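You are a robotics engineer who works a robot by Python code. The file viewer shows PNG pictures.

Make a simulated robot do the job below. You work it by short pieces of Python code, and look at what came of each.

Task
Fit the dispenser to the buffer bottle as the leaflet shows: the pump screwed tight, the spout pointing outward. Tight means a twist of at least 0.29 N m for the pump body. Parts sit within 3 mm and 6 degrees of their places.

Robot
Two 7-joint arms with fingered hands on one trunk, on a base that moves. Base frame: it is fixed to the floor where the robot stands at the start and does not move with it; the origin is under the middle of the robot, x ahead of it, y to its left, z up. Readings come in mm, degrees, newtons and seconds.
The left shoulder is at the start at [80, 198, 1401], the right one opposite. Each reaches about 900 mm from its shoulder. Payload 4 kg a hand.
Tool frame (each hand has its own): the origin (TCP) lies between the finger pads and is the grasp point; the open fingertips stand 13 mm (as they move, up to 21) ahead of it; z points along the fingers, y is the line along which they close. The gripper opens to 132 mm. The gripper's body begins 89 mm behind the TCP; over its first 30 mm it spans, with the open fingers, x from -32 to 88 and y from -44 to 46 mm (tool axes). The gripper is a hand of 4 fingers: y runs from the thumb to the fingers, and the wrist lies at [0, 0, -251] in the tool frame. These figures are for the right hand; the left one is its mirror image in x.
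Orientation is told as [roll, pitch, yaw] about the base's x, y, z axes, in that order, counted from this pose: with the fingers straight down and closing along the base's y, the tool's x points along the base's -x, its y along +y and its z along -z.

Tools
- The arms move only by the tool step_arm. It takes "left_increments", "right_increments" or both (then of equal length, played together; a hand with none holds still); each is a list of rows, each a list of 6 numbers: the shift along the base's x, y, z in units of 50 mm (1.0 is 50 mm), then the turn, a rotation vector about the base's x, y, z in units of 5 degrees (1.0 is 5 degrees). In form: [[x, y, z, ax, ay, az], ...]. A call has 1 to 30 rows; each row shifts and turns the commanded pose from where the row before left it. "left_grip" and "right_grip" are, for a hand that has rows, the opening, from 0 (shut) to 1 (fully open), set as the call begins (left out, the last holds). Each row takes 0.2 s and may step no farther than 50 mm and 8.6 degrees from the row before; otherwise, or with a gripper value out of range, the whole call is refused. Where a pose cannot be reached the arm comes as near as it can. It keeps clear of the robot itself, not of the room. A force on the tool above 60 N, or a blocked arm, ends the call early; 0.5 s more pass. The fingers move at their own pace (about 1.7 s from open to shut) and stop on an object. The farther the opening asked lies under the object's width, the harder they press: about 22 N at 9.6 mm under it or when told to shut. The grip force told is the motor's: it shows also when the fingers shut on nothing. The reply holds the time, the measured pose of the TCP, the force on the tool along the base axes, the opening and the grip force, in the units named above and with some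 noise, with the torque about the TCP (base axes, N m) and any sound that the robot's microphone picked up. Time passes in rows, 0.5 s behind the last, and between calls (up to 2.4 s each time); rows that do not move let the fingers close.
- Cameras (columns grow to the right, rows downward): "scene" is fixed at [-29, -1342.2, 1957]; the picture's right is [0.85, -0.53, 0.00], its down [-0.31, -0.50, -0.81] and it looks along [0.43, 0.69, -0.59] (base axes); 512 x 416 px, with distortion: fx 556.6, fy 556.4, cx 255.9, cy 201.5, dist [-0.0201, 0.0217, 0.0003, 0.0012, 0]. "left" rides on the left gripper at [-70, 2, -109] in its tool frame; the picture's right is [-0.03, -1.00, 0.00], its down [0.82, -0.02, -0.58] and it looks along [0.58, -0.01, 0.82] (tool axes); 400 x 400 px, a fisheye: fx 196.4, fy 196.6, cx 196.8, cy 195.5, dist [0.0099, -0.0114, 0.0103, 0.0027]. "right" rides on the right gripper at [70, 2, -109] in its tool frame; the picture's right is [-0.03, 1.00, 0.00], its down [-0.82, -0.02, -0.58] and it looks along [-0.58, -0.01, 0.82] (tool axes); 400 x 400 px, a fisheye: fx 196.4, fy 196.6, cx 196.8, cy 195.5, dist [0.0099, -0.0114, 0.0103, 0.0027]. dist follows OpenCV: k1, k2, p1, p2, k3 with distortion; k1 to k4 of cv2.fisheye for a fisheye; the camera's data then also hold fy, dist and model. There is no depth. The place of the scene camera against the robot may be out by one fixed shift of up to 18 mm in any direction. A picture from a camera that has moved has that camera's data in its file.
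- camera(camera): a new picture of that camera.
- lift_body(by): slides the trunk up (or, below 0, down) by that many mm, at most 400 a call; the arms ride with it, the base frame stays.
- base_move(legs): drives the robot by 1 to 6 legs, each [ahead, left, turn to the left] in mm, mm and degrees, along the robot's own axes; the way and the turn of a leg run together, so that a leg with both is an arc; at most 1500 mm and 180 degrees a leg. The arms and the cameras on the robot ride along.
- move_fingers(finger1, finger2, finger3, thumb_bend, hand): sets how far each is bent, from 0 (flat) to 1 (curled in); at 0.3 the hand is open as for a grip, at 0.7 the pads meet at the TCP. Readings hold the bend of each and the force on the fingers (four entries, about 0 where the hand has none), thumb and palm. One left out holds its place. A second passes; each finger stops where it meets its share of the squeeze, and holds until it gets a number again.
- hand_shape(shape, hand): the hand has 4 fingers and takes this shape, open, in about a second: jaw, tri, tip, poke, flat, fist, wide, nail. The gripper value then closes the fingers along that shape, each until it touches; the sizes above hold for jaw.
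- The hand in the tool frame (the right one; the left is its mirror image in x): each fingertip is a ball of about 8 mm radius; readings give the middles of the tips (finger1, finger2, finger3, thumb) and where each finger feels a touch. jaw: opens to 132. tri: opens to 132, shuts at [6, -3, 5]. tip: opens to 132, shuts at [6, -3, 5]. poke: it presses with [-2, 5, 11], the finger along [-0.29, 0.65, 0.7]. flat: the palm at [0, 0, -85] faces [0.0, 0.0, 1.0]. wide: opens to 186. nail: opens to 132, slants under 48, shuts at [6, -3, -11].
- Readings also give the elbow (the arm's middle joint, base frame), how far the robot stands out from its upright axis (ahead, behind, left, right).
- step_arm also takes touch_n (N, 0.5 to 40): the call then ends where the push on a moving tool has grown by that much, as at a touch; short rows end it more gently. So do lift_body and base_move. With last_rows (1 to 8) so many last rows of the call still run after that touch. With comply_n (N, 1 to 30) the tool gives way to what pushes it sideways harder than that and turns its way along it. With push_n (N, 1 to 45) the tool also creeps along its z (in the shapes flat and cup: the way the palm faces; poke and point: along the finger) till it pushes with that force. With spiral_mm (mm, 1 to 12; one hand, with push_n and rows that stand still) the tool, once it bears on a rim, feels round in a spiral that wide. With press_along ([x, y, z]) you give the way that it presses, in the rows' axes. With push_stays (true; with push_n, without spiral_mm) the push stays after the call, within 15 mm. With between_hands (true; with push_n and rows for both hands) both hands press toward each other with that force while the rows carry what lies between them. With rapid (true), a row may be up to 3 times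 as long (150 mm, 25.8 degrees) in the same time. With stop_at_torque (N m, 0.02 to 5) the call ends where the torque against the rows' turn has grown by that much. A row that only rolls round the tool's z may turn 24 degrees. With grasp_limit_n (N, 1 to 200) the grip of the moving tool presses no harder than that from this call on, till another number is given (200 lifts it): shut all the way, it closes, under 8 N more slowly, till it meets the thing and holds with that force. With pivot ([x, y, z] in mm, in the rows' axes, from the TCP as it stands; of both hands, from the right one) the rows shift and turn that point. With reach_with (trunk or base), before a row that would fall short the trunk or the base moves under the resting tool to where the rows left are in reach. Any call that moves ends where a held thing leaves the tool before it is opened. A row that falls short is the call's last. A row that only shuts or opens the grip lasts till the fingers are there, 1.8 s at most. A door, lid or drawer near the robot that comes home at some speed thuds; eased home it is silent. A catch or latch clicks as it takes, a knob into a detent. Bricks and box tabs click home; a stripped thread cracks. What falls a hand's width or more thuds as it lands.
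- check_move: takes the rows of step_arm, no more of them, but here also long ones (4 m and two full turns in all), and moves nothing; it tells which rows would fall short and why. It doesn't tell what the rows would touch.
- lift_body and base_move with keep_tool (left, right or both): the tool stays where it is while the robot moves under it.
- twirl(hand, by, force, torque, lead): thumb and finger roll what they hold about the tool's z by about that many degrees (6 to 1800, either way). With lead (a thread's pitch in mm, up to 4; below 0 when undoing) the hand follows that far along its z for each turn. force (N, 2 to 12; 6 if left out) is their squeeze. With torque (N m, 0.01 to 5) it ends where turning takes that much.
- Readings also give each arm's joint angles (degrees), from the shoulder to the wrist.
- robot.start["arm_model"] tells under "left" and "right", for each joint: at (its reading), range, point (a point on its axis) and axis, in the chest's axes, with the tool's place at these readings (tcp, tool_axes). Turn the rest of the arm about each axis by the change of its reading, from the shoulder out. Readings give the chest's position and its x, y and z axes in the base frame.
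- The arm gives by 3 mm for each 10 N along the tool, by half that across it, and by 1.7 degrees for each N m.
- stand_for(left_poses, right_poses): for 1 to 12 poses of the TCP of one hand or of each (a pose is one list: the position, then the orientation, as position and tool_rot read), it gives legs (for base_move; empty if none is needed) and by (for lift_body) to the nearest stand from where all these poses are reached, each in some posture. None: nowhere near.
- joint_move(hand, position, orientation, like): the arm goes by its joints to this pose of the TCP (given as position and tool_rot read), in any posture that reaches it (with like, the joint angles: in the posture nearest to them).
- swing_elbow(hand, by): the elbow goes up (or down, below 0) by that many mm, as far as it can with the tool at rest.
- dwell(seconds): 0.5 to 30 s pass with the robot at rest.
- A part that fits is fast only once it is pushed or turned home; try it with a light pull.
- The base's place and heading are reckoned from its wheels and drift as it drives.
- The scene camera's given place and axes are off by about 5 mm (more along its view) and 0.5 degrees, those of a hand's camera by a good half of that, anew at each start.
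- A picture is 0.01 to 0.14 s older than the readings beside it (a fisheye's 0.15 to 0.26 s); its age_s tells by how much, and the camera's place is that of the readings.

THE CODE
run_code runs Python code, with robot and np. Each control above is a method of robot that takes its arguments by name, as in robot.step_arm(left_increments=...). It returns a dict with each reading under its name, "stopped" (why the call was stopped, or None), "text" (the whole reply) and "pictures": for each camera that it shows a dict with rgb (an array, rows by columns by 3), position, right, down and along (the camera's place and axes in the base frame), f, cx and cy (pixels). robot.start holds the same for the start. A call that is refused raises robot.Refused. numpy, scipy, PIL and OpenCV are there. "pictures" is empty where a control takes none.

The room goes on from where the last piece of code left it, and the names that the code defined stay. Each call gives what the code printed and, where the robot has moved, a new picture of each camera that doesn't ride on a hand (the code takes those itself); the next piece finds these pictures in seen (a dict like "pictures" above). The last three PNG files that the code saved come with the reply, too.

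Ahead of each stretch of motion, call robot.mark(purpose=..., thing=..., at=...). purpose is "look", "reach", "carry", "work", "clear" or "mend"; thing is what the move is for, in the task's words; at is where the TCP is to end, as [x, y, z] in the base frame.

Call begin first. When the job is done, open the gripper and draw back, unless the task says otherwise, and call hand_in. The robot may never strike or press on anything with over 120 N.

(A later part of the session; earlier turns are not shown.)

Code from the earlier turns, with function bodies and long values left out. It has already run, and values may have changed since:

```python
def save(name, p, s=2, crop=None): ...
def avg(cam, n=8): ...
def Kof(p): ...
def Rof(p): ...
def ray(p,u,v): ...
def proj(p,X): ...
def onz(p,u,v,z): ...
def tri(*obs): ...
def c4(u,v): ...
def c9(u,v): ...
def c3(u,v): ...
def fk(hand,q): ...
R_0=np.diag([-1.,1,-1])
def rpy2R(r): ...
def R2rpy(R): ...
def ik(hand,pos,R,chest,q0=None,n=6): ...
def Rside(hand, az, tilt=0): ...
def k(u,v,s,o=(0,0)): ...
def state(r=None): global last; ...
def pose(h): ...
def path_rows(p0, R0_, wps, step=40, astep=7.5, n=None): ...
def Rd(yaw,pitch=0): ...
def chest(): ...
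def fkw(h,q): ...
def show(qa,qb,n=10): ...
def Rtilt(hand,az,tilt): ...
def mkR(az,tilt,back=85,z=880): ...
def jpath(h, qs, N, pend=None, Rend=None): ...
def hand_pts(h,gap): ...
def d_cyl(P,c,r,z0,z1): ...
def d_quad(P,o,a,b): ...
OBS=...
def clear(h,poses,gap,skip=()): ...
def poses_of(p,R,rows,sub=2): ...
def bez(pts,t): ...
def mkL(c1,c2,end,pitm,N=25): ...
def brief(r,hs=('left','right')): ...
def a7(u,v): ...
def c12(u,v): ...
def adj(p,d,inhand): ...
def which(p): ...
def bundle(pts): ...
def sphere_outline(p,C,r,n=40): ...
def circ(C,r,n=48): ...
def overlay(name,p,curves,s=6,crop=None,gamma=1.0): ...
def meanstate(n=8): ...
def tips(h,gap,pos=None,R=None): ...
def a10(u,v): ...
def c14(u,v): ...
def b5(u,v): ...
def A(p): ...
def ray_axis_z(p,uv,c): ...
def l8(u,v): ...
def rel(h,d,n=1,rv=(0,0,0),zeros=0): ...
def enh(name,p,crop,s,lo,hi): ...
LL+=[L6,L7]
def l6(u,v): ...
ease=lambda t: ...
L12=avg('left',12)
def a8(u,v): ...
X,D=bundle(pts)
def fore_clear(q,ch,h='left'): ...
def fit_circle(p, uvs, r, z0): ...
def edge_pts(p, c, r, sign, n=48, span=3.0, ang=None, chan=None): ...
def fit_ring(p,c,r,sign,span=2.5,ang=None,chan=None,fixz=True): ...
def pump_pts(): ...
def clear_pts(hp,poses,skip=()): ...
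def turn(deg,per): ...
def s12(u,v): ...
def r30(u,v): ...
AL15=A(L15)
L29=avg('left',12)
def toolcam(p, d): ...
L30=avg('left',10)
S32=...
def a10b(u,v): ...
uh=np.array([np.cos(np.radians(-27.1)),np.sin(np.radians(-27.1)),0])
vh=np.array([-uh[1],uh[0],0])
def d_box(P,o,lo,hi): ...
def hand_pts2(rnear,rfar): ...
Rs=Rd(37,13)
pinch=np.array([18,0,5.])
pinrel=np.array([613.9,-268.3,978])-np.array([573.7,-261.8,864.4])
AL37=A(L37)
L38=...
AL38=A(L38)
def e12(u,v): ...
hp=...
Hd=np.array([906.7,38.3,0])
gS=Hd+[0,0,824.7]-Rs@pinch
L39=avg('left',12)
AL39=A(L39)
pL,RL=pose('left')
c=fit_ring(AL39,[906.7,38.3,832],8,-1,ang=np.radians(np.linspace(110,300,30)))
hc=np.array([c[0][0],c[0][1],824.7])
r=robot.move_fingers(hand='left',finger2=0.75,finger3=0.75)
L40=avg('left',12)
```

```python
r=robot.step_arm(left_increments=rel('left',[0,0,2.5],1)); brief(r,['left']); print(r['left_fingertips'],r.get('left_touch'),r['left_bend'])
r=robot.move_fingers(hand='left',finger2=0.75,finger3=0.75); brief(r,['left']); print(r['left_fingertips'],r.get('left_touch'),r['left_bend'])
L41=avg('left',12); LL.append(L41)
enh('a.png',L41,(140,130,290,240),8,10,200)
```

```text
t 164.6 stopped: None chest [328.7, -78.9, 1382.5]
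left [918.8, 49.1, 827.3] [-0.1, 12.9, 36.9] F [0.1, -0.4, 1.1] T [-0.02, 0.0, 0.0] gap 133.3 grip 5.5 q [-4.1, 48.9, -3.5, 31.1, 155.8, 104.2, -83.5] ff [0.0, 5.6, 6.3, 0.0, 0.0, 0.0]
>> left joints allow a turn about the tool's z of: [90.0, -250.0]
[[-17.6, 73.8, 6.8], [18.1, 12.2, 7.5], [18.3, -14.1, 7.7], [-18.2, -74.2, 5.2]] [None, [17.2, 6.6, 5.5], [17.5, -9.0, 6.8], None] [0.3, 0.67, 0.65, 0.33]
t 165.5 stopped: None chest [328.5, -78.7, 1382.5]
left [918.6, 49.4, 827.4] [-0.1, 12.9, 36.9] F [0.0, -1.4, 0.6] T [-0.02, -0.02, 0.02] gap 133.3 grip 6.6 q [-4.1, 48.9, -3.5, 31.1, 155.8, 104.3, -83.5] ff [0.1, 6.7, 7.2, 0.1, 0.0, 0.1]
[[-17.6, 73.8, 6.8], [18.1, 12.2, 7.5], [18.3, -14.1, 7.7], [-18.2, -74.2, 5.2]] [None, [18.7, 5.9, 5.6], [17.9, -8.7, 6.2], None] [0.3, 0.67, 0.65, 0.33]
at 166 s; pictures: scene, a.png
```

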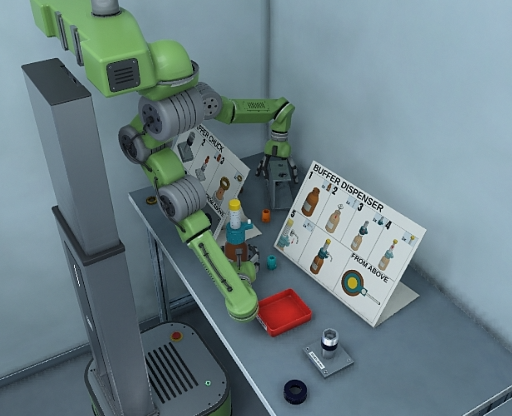

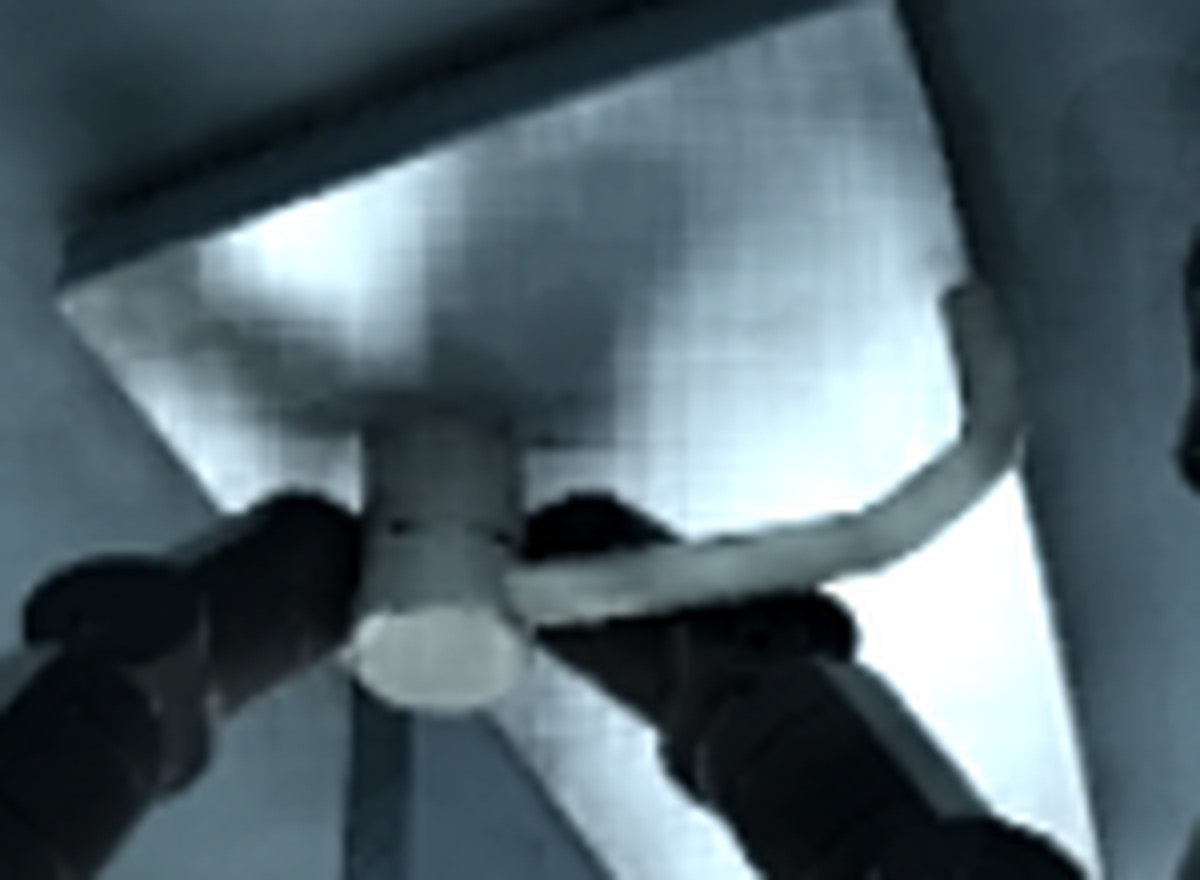

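```python
pL,RL=pose('left'); AL41=A(L41)
def f8(u,v): return k(u,v,8,(140,130))
def tool_ray(u,v):
    tc=toolcam(L41,D['l']); o,d=ray(tc,u,v); return R_0@o,R_0@d
def on_x(u,v,x):
    o,d=tool_ray(u,v); return (o+d*(x-o[0])/d[0]).round(1)
print('distal joint L',[on_x(*f8(115,592),x) for x in (7,9,11)])
print('distal joint R',[on_x(*f8(765,630),x) for x in (7,9,11)])
top=onz(AL41,*f8(441,657),832); print('head top',top)
for nm,uv,z in (('nozzle',f8(975,300),809.5),('bend',f8(870,540),836)):
    q=onz(AL41,*uv,z); print(nm,q,np.degrees(np.arctan2(*(q-top)[1::-1])),np.hypot(*(q-top)[:2]))
AL40=A(L40); top0=onz(AL40,*f8(432,652),832)
for nm,uv,z in (('nozzle',f8(962,300),809.5),('bend',f8(860,542),836)):
    q=onz(AL40,*uv,z); print('before',nm,q,np.degrees(np.arctan2(*(q-top0)[1::-1])),np.hypot(*(q-top0)[:2]))
enh('a.png',L41,(70,130,330,330),4,0,150)
save('b.png',S32,12,(210,145,255,195))
```

```text
distal joint L [array([  7. ,  25.9, -10.2]), array([ 9. , 26.6, -7.6]), array([11. , 27.2, -5.1])]
distal joint R [array([  7. , -27.4, -13.5]), array([  9. , -28.1, -11. ]), array([ 11. , -28.8,  -8.6])]
head top [904.11  38.19 832.  ]
nozzle [954.78  14.42 809.5 ] -25.141451836041178 55.96487972377922
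bend [942.65  23.41 836.  ] -20.986597124978445 41.274518908881724
before nozzle [953.43  14.49 809.5 ] -25.781268008353745 55.007146519223824
before bend [941.53  23.06 836.  ] -22.187923709902016 40.64443868734767
at 166 s; pictures: a.png, b.png
```

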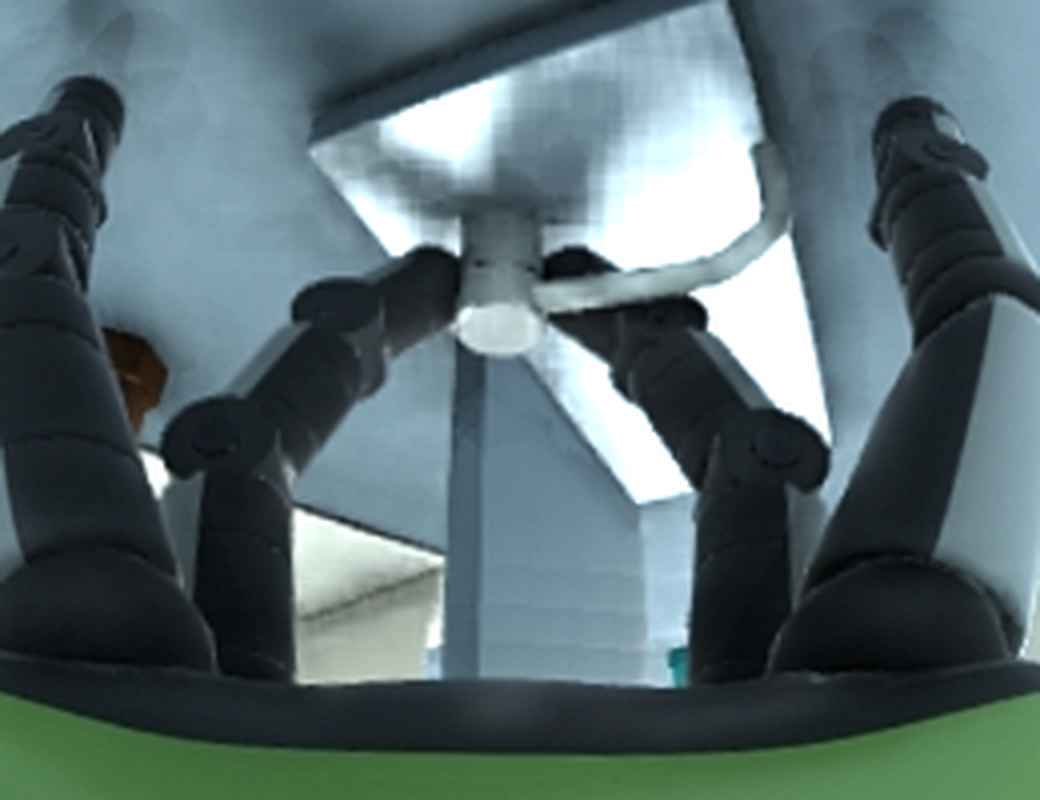

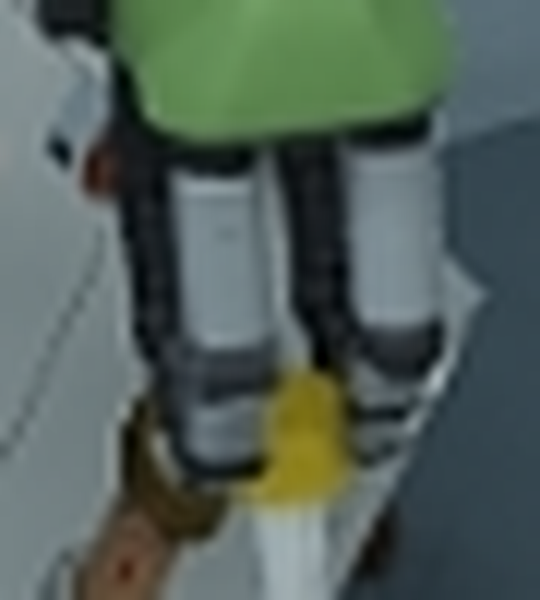

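```python
robot.mark(purpose='carry',thing='spout',at=(pL+[0,0,18]).round().tolist())
r=robot.step_arm(left_increments=rel('left',[0,0,8],3)+rel('left',[0,0,11],2),touch_n=8); brief(r,['left']); print(r['left_fingertips'],r.get('left_touch'),r['left_bend'])
L42=avg('left',12); LL.append(L42)
enh('a.png',L42,(140,130,290,240),8,10,200)
```

```text
t 166.9 stopped: None chest [328.3, -78.6, 1382.5]
left [918.6, 51.3, 848.9] [-0.2, 12.9, 36.9] F [0.2, -0.3, 0.1] T [-0.04, -0.01, 0.01] gap 133.2 grip 6.6 q [-4.1, 43.5, 1.9, 37.2, 151.6, 112.6, -86.8] ff [0.0, 6.8, 6.9, 0.1, 0.0, 0.0]
>> left joints allow a turn about the tool's z of: [90.0, -260.0]
[[-17.6, 73.8, 6.8], [18.1, 12.2, 7.5], [18.3, -14.1, 7.7], [-18.2, -74.2, 5.2]] [None, [17.6, 5.3, 5.6], [17.7, -9.3, 7.2], None] [0.3, 0.67, 0.65, 0.33]
at 167 s; pictures: scene, a.png
```

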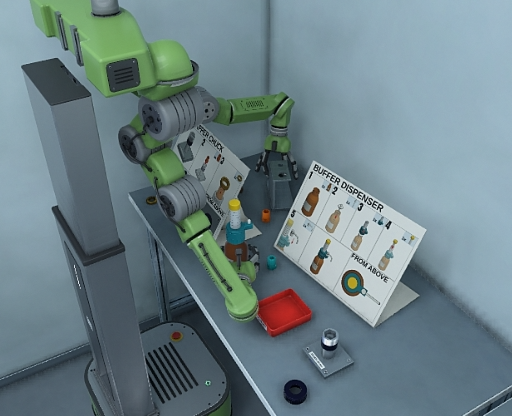

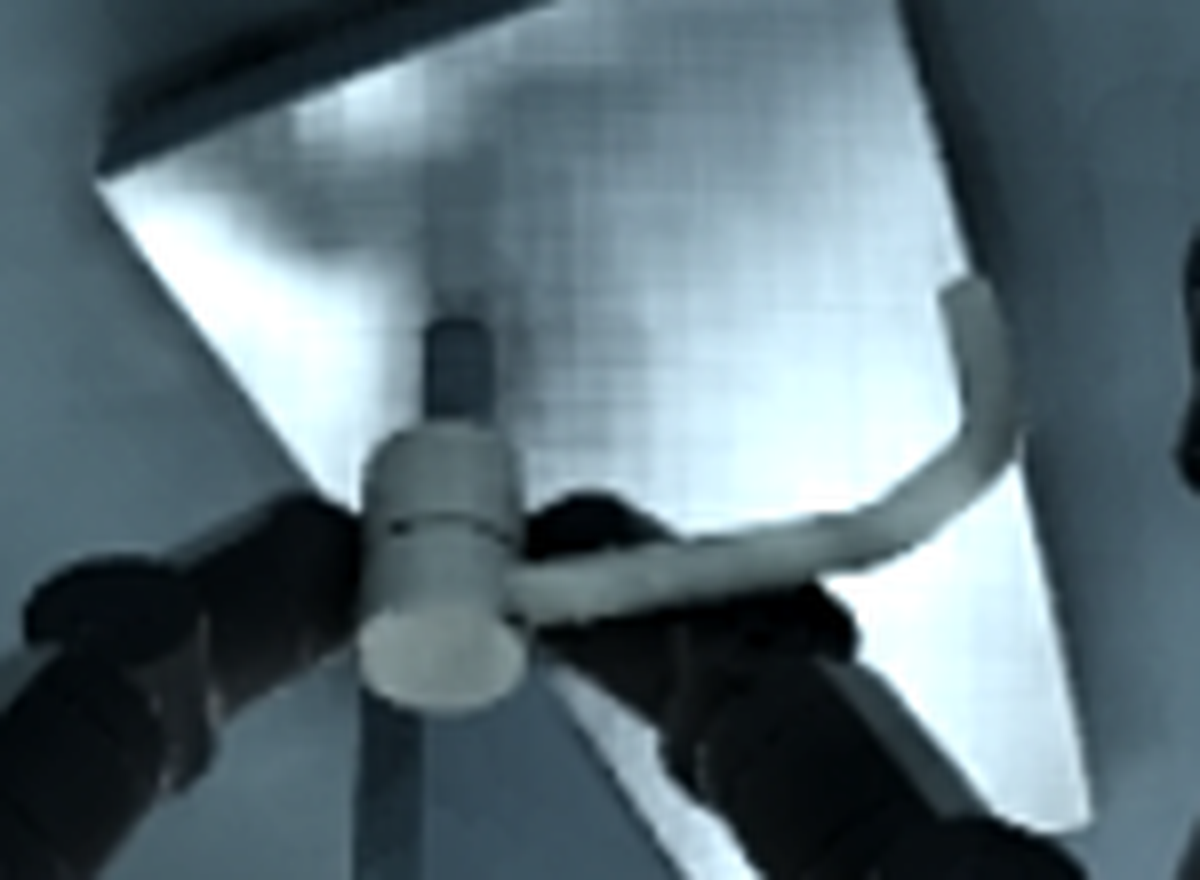

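```python
pL,RL=pose('left'); pR,RR=pose('right')
pPick=np.array([918.7,49.3,827.3]); RPick=rpy2R([-0.1,12.9,36.9])
hb=(np.array([904.6,38.3,809.5])-pPick)@RPick; print('head bottom in tool',hb)
upT=np.array([0,0,1.])@RPick
tubeT=np.array([np.cos(np.radians(-26.3)),np.sin(np.radians(-26.3)),0])@RPick
sp=np.array([np.r_[hb+upT*z,8] for z in (8,15)]+[np.r_[hb+upT*z+tubeT*t,3] for t,z in ((20,21),(38,27),(53,13),(54,3))])
pin=pR+pinrel; print('pin',pin)
B=np.array([573.3,-258.6,0])
OBS['bottle']=lambda P: np.minimum(np.minimum(d_cyl(P,B,33,800,900),d_cyl(P,B,27,800,967)),np.minimum(d_cyl(P,B,14.5,800,1053),d_cyl(P,B,15.5,1034,1053)))
def hand_pts3():
    hp=hand_pts2(74,74); hp=hp[~((hp[:,0]==18)&(hp[:,2]>-86))]
    ch=np.array([[12.5,7.5,8],[27,-8,9.5],[44,-35,11],[36,-85,11]]); o=[]
    for s in (-1,1):
        for i in range(3):
            for t in np.linspace(0,1,7): y,z,rr=ch[i]*(1-t)+ch[i+1]*t; o.append([18,s*y-1,z,rr])
    return np.vstack([hp,o])
HP=hand_pts3()
def tcp_for(bottom,R): return np.array(bottom,float)-R@hb
Rq=Rd(41,12.9); bq=np.array([np.cos(np.radians(41)),np.sin(np.radians(41)),0])
Q1=tcp_for(pin+[0,0,22]+10*bq,Rq); print('Q1',Q1)
for yaw in (38,41,45,48,49.5):
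    R_=Rd(yaw,12.9); print(yaw,[round(float((OBS['bottle'](tcp_for(pin+[0,0,dz],R_)+HP[:,:3]@R_.T)-HP[:,3]).min()),1) for dz in (20,10,0,-5,-11)])
p1=pL+vh*22+[0,0,40]
wps=[(pL+vh*10+[0,0,12],RL,1),(p1,RL,1)]
N=22
for i in range(1,N+1):
    t=i/N; t=t+0.25*np.sin(np.pi*t)*0.6*(1-0.0*t)*t; t=min(t,1)
    wps.append((bez([p1,p1+[-5,25,260],[850,-40,1170],[800,-300,1170],[690,-275,1100],Q1],t),Rd(37+4*t,12.9),1))
rowsL=path_rows(pL,RL,wps); ps=poses_of(pL,RL,rowsL,3)
print([w[0].round().tolist() for w in wps])
print(np.linalg.norm(np.array(rowsL)[:,:3],axis=1).round(2))
print(clear_pts(HP,ps)); print(clear_pts(sp,ps))
try: print(robot.check_move(left_increments=rowsL)['text'][:300])
except Exception as e: print(e)
```

```text
head bottom in tool [13.46 -0.29 21.34]
pin [ 613.5 -267.2  977.9]
Q1 [ 634.35 -248.69 1017.7 ]
38 [4.5, 5.0, 5.0, 5.0, 5.0]
41 [3.0, 3.6, 3.6, 3.6, 3.6]
45 [1.0, 1.8, 1.8, 1.8, 1.8]
48 [-0.6, 0.3, 0.3, 0.3, 0.3]
49.5 [-1.4, -0.5, -0.5, -0.5, -0.5]
[[923.0, 60.0, 861.0], [929.0, 71.0, 889.0], [926.0, 73.0, 944.0], [921.0, 69.0, 992.0], [913.0, 57.0, 1033.0], [903.0, 39.0, 1067.0], [891.0, 14.0, 1094.0], [877.0, -16.0, 1114.0], [862.0, -50.0, 1128.0], [845.0, -85.0, 1137.0], [827.0, -120.0, 1142.0], [809.0, -153.0, 1142.0], [790.0, -183.0, 1138.0], [771.0, -208.0, 1132.0], [752.0, -228.0, 1123.0], [734.0, -243.0, 1112.0], [717.0, -252.0, 1101.0], [700.0, -258.0, 1088.0], [685.0, -260.0, 1075.0], [672.0, -260.0, 1063.0], [660.0, -258.0, 1051.0], [650.0, -255.0, 1039.0], [642.0, -252.0, 1028.0], [634.0, -249.0, 1018.0]]
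[0.31 0.61 1.11 0.97 0.86 0.79 0.77 0.77 0.79 0.8  0.79 0.76 0.71 0.64
 0.58 0.52 0.46 0.43 0.39 0.37 0.34 0.31 0.29 0.26]
{'table': (27, 0), 'bottle': (13, 72), 'decap': (30, 50), 'buffer': (59, 37), 'chuck': (374, 72), 'tray': (207, 72), 'teal': (158, 72), 'orange': (168, 0), 'rack': (8, 0), 'foot': (28, 0), 'wall': (37, 6), 'brown': (81, 0)}
{'table': (27, 0), 'bottle': (25, 72), 'decap': (98, 44), 'buffer': (71, 37), 'chuck': (385, 72), 'tray': (208, 72), 'teal': (157, 72), 'orange': (172, 0), 'rack': (17, 0), 'foot': (21, 0), 'wall': (96, 6), 'brown': (99, 0)}
every row is in reach
left fingertips at the last pose, as now bent (base frame): [[598.0, -183.0, 1007.0], [612.0, -253.0, 1014.0], [629.0, -273.0, 1013.0], [695.0, -294.0, 1008.0]]
at 167 s; pictures: scene
```

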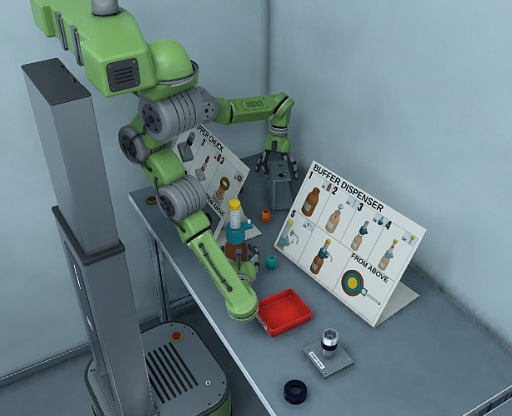

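```python
import inspect
print(np.round(np.array(rowsL),2))
print(pose('left'))
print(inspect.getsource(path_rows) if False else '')
print(hb, pin, Q1)
r=robot.camera(camera='left'); 
print(r['text'][:1500])
S=robot.camera(camera='scene')['pictures']['scene']
save('a.png',S,2)
save('b.png',r['pictures']['left'],2)
```

```text
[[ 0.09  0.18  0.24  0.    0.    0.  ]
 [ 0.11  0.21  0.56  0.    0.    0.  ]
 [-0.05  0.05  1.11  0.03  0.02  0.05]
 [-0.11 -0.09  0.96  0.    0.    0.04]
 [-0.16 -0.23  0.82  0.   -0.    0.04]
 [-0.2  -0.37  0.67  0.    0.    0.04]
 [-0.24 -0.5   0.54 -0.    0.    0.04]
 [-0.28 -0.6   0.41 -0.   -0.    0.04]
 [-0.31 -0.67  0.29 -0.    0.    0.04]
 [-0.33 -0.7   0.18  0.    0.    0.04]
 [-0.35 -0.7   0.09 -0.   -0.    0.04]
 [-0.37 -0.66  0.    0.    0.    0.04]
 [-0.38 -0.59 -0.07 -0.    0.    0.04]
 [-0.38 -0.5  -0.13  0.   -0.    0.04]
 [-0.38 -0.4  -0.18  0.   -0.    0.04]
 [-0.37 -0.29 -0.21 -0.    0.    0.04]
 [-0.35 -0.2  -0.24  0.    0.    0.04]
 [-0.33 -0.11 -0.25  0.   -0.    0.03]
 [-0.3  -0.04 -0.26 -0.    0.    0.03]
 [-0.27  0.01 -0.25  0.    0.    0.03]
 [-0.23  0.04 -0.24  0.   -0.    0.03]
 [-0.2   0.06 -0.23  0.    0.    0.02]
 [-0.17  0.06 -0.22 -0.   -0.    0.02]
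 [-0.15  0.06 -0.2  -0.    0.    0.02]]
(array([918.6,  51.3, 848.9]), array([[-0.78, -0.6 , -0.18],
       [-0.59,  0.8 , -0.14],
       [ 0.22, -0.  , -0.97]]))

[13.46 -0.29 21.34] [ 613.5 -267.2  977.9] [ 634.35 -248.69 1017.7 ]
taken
at 167 s; pictures: a.png, b.png
```

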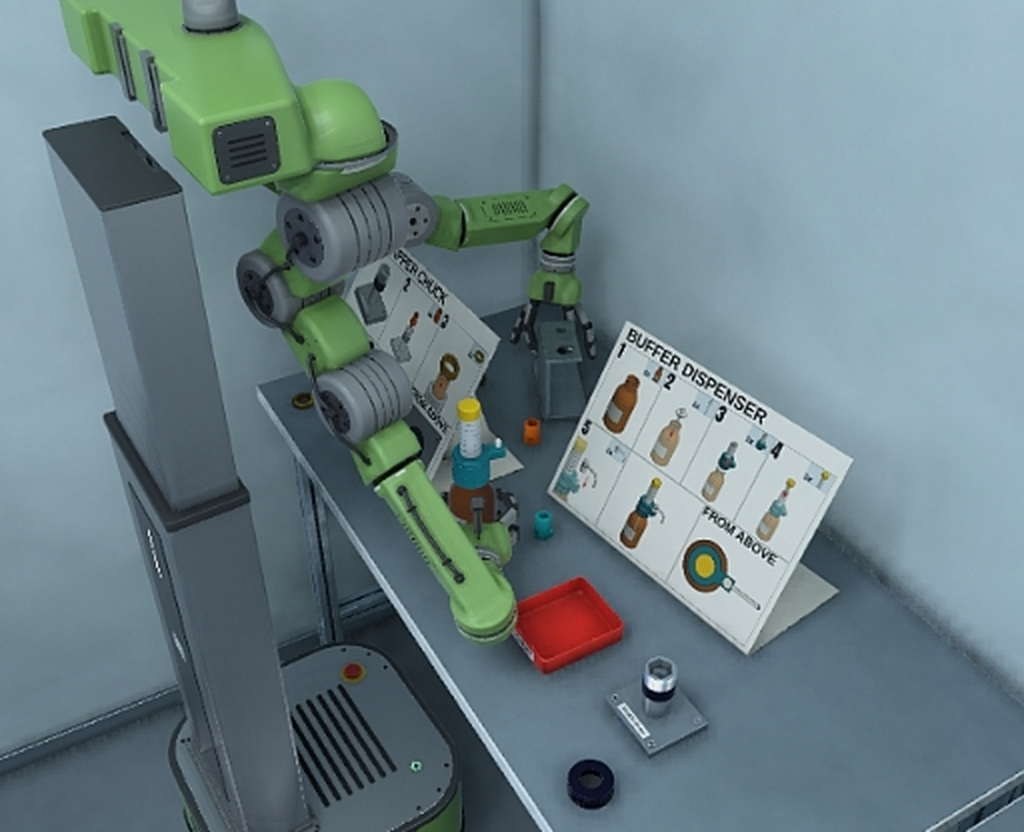

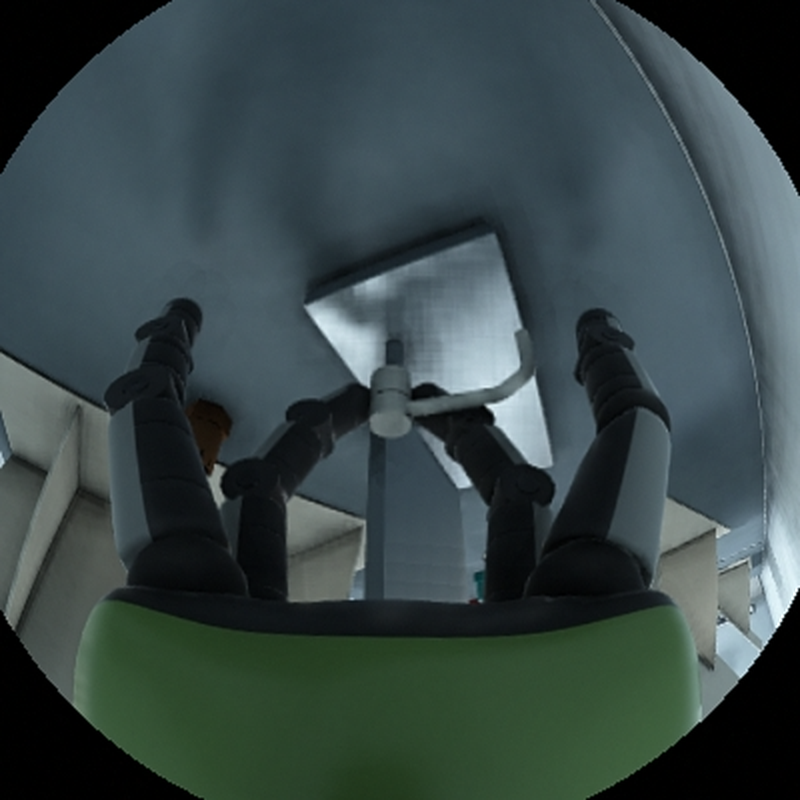

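```python
RL=np.array(rowsL)
cum=np.vstack([np.zeros(6),np.cumsum(RL,0)])
t_new=np.concatenate([[0,1,2,2.65,3.35,4.12,5],np.arange(6,25)])
cn=np.array([np.interp(t_new,np.arange(25),cum[:,i]) for i in range(6)]).T
rows2=np.diff(cn,axis=0)
print(np.round(rows2[:9],2), np.linalg.norm(rows2[:,:3],axis=1).max(), len(rows2))
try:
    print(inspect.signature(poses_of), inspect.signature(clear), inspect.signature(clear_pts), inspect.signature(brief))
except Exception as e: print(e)
c=robot.check_move(left_increments=rows2.tolist()); print(c['text'])
```

```text
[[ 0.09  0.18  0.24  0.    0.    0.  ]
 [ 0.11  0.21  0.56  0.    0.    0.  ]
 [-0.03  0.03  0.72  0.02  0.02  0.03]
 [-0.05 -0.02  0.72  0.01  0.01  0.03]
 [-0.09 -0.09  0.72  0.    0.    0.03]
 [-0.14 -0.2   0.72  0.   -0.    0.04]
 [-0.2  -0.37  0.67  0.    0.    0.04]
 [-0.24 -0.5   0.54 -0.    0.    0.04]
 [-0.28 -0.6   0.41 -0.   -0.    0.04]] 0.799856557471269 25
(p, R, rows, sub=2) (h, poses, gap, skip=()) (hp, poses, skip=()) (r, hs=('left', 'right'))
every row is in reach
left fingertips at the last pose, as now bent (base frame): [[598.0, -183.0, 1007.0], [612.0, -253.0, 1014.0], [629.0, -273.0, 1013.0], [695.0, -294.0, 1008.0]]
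at 167 s; pictures: scene
```

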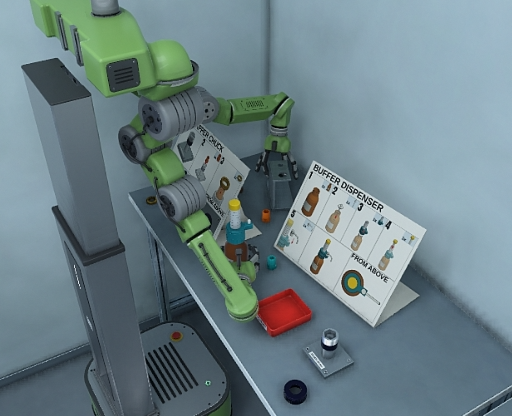

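```python
p0,R0=pose('left')
ps=poses_of(p0,R0,rows2.tolist())
print(clear_pts(HP,ps))
print(clear_pts(sp,ps))
print(ps[-1][0], list(OBS.keys()) if isinstance(OBS,dict) else len(OBS))
```

```text
{'table': (27, 0), 'bottle': (13, 50), 'decap': (31, 36), 'buffer': (59, 27), 'chuck': (374, 50), 'tray': (207, 50), 'teal': (158, 50), 'orange': (168, 0), 'rack': (8, 0), 'foot': (28, 0), 'wall': (37, 4), 'brown': (81, 0)}
{'table': (27, 0), 'bottle': (25, 50), 'decap': (98, 31), 'buffer': (71, 27), 'chuck': (385, 50), 'tray': (208, 50), 'teal': (157, 50), 'orange': (172, 0), 'rack': (17, 0), 'foot': (21, 0), 'wall': (96, 4), 'brown': (99, 0)}
[ 634.35 -248.69 1017.7 ] ['table', 'bottle', 'decap', 'buffer', 'chuck', 'tray', 'teal', 'orange', 'rack', 'foot', 'wall', 'brown']
at 167 s; pictures: none, as the robot has not moved
```

```python
robot.mark(purpose='carry',thing='spout',at=[float(x) for x in Q1])
r=robot.step_arm(left_increments=rows2.tolist())
print(r['stopped']); brief(r)
print(r['text'])
L50=avg('left',4); S50=avg('scene',4)
save('a.png',L50,2); save('b.png',S50,8,(185,125,305,265))
```

```text
None
t 173.1 stopped: None chest [326.1, -79.7, 1403.7]
left [635.5, -249.4, 1015.0] [0.5, 13.0, 41.2] F [-0.6, -0.3, -0.9] T [0.01, -0.01, -0.03] gap 133.2 grip 6.6 q [-50.8, -10.3, 70.0, 51.4, 137.5, 143.2, -50.0] ff [0.0, 6.6, 6.7, 0.1, 0.0, 0.1]
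right [573.3, -261.4, 864.3] [-1.3, 78.3, -118.3] F [0.2, -0.7, 0.4] T [-0.04, 0.0, 0.01] gap 61.1 grip 22.6 q [76.1, -39.4, 67.7, 20.9, 110.6, -153.7, 8.7] ff [21.0, 20.4, 21.2, 0.0, 20.5, 0.1]
>> left joints allow a turn about the tool's z of: [130.0, -230.0]
clock: 173.1
left_position: [635.5, -249.4, 1015.0]
left_tool_rot: [0.5, 13.0, 41.2]
left_contact_force: [-0.6, -0.3, -0.9]
left_ft_torque: [0.01, -0.01, -0.03]
left_finger_gap: 133.2
left_gripper_force: 6.6
left_shape: fingers
left_bend: [0.3, 0.67, 0.65, 0.33]
left_finger forces: [0.0, 6.6, 6.7, 0.1, 0.0, 0.1]
left_fingertips: [[-17.6, 73.8, 6.8], [18.1, 12.2, 7.5], [18.3, -14.1, 7.7], [-18.2, -74.2, 5.2]]
left_touch: [-, [18.1, 5.7, 6.8], [18.3, -9.7, 7.9], -]
left_joint angles: [-50.8, -10.3, 70.0, 51.4, 137.5, 143.2, -50.0]
left_elbow: [488.4, 17.2, 1185.0]
right_position: [573.3, -261.4, 864.3]
right_tool_rot: [-1.3, 78.3, -118.3]
right_contact_force: [0.2, -0.7, 0.4]
right_ft_torque: [-0.04, 0.0, 0.01]
right_finger_gap: 61.1
right_gripper_force: 22.6
right_shape: jaw
right_bend: [0.52, 0.52, 0.52, 0.51]
right_finger forces: [21.0, 20.4, 21.2, 0.0, 20.5, 0.1]
right_fingertips: [[18.5, 38.3, 4.6], [-18.1, 37.8, 5.3], [-17.5, -39.8, 4.1], [19.6, -39.0, 5.1]]
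right_touch: [[17.9, 32.7, 4.4], [-18.2, 33.3, 5.0], [-17.7, -34.2, 4.2], [19.6, -34.4, 4.8]]
right_joint angles: [76.1, -39.4, 67.7, 20.9, 110.6, -153.7, 8.7]
right_elbow: [408.3, -280.0, 1145.1]
left joints allow a turn about the tool's z of: [130.0, -230.0]
trunk travel left (down, up): [-792.0, 48.0]
robot x, y, heading: [323.8, -76.4, 0.7]
stands out: [409.0, 275.0, 304.0, 463.0]
chest position: [326.1, -79.7, 1403.7]
chest axes: [[1.0, 0.0098, -0.0011], [-0.0098, 1.0, 0.0011], [0.0011, -0.0011, 1.0]]
at 173 s; pictures: scene, a.png, b.png
```

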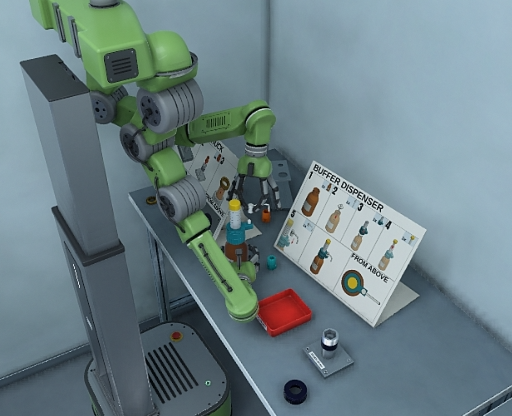

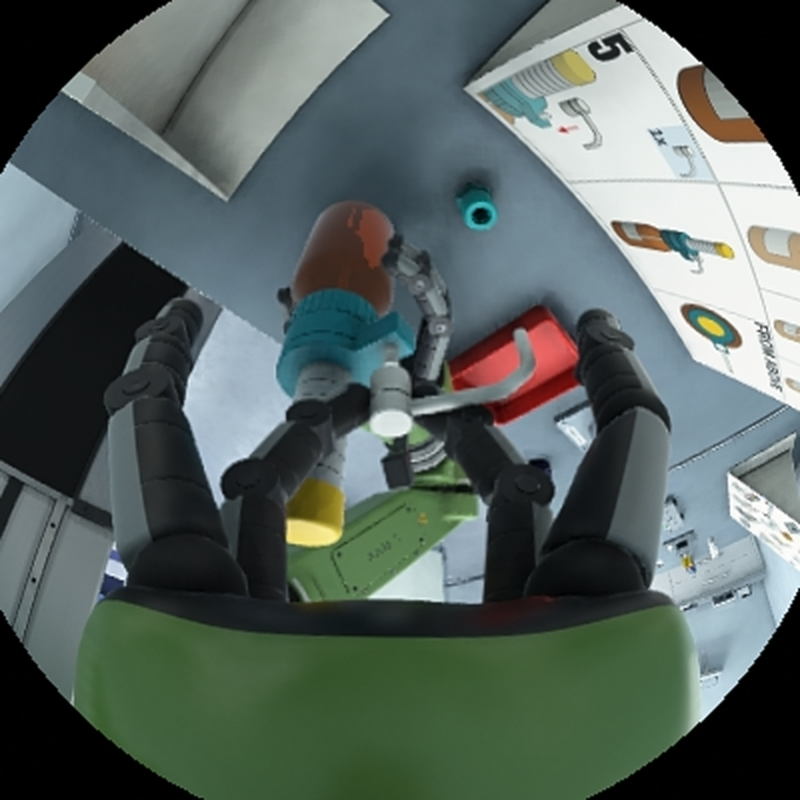

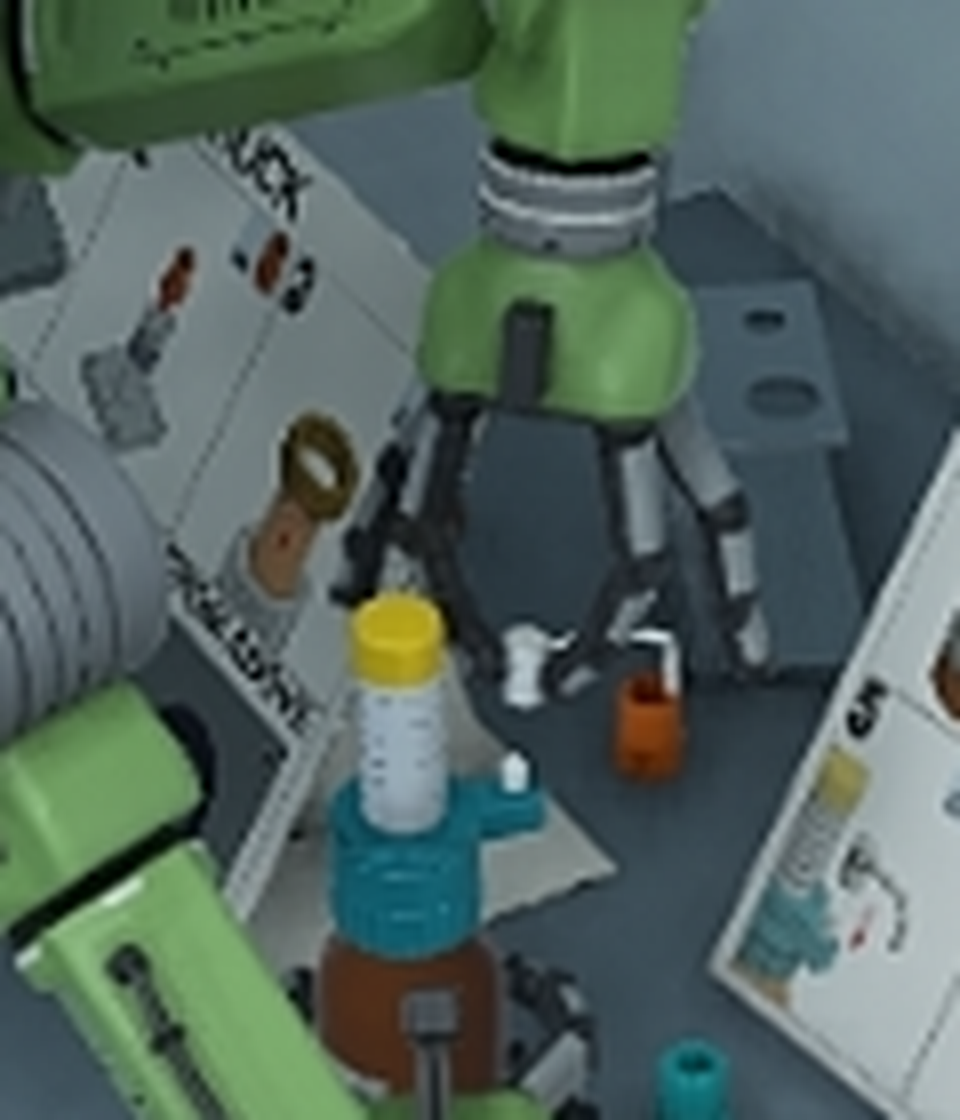

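```python
LL.append(L50)
p,R=pose('left')
print('head bottom',p+R@hb)
enh('a.png',L50,(140,130,290,240),8,20,230) if True else None
enh('b.png',L42,(140,130,290,240),8,20,200)
save('c.png',S50,20,(230,195,280,240))
AL=A(L50)
for nm,X in [('pin top',pin),('pin bottom',pin-[0,0,11]),('hb',p+R@hb)]:
    uv=np.ravel(proj(AL,np.array(X))); us=np.ravel(proj(A(S50),np.array(X)))
    print(nm,(uv-[140,130]+0.5)*8,(us-[230,195]+0.5)*20)
```

```text
head bottom [ 622.09 -261.28  997.23]
pin top [437.69 405.75] [384.69 498.66]
pin bottom [439.61 341.91] [385.74 558.88]
hb [447.3 465. ] [412.33 350.24]
at 173 s; pictures: a.png, b.png, c.png
```

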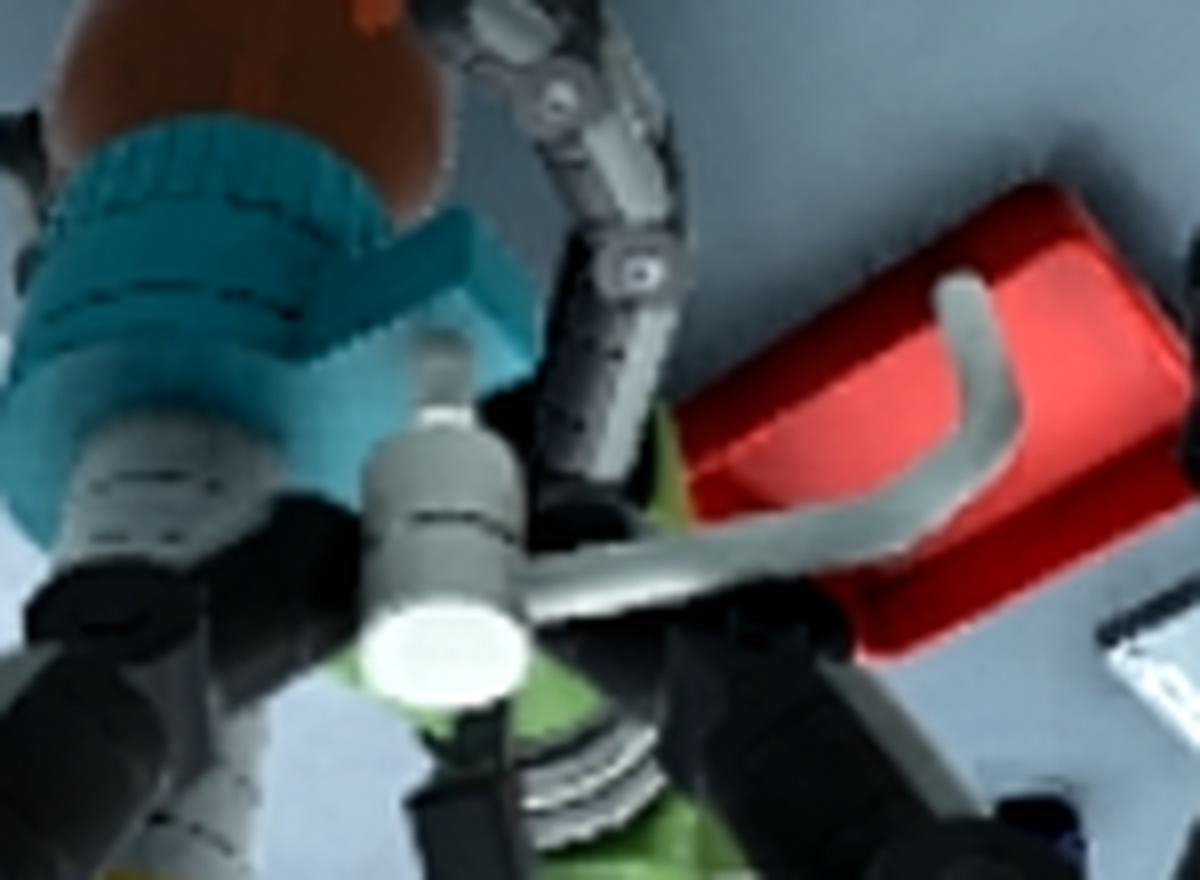

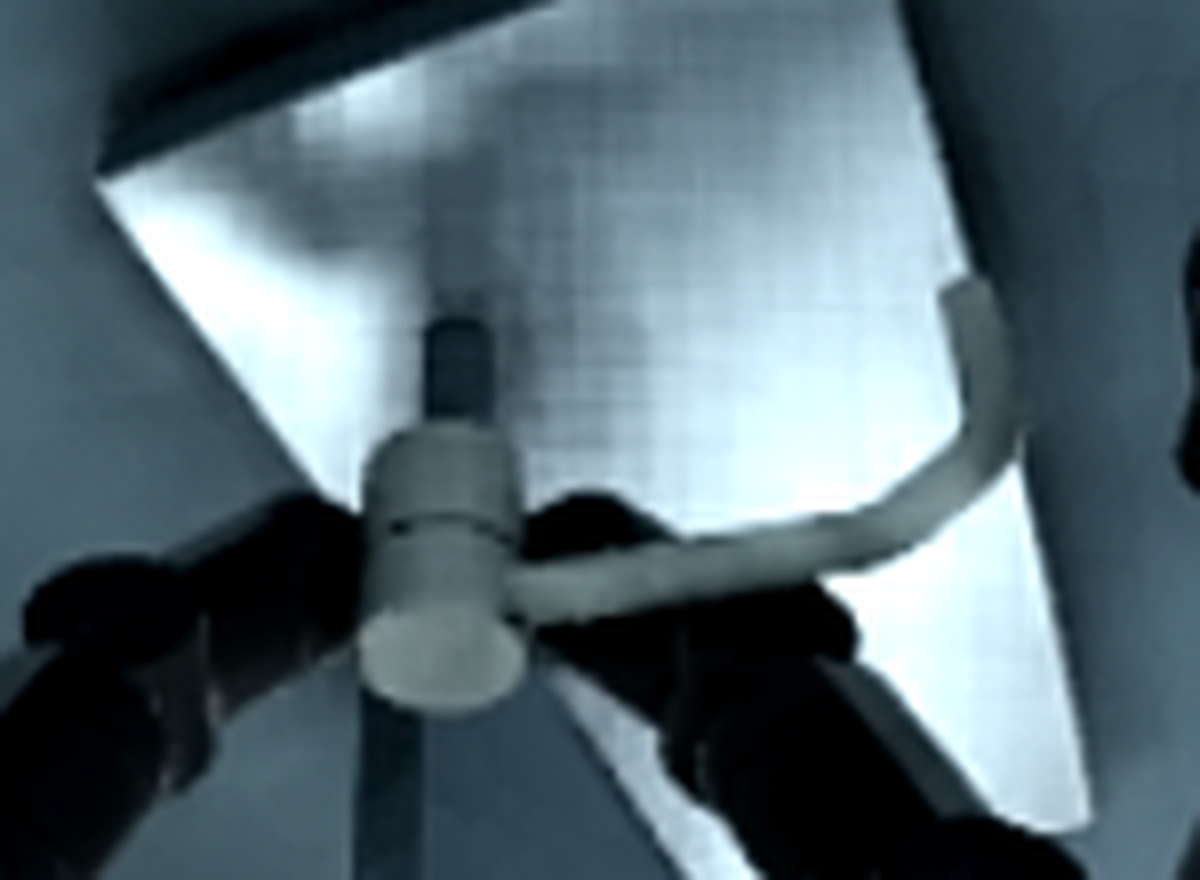

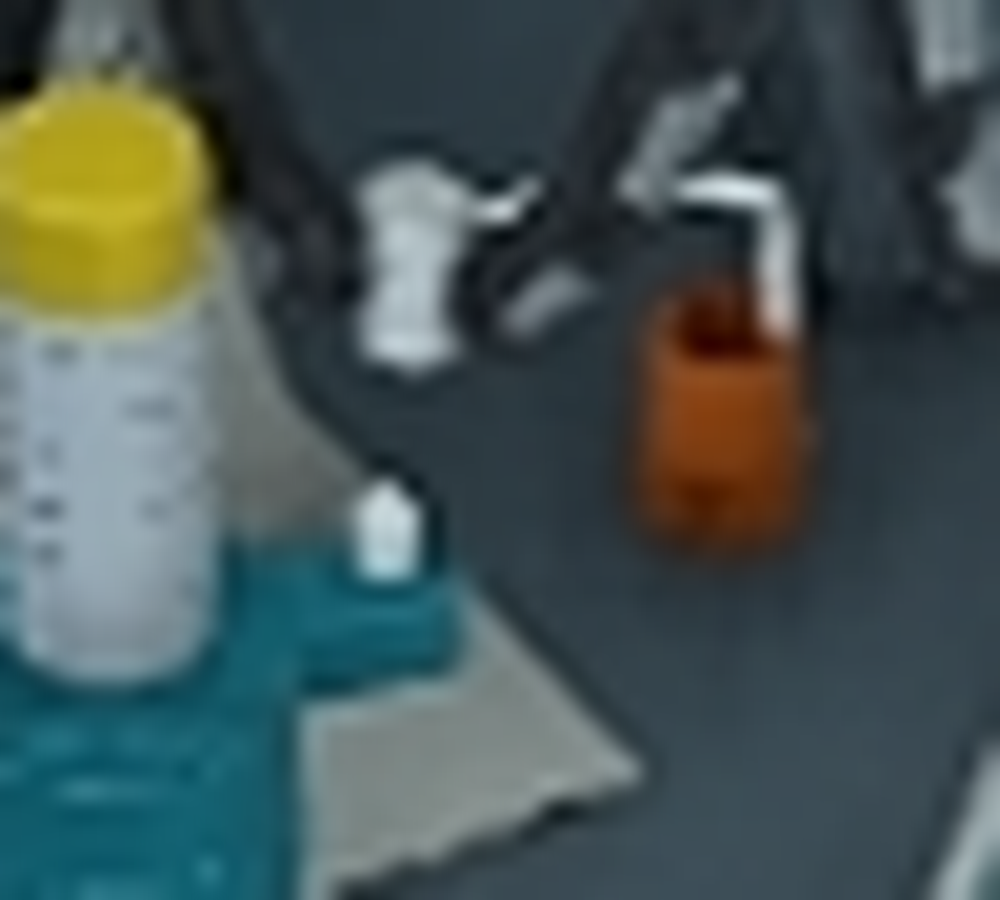

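```python
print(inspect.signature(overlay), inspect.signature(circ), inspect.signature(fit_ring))
print(AL['position'], pin)
def ring(c,r,n=60):
    t=np.linspace(0,2*np.pi,n); return np.array(c)+np.c_[r*np.cos(t),r*np.sin(t),0*t]
hbw=p+R@hb
cur=[ring(pin,4.5),ring(pin-[0,0,11],4.5),ring(hbw,7.75),ring(hbw+[0,0,23],7.75),ring([573.3,-258.8,967],14.5),ring([573.3,-258.8,967],27),ring([573.3,-258.8,1052.5],16)]
from PIL import Image, ImageDraw
def ov(name,P,cur,crop,s,lo=20,hi=230,cam=None):
    cam=cam or A(P)
    im=np.clip((P['rgb'].astype(float)-lo)/(hi-lo),0,1)*255
    I=Image.fromarray(im.astype(np.uint8)).crop(crop); I=I.resize((I.width*s,I.height*s),Image.BICUBIC)
    d=ImageDraw.Draw(I)
    for c in cur:
        uv=np.array([np.ravel(proj(cam,np.array(X))) for X in c])
        q=(uv-np.array(crop[:2])+0.5)*s
        for x,y in q: d.ellipse([x-1.2,y-1.2,x+1.2,y+1.2],fill=(255,0,0))
    I.save(name)
ov('a.png',L50,cur,(170,150,220,225),16)
ov('b.png',S50,cur,(225,195,270,240),24,10,250)
ov('c.png',L50,cur,(130,140,220,280),8)
```

```text
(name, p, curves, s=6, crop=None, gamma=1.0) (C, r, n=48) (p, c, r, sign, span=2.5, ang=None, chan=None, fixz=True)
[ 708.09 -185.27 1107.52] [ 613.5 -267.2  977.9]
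at 173 s; pictures: a.png, b.png, c.png
```

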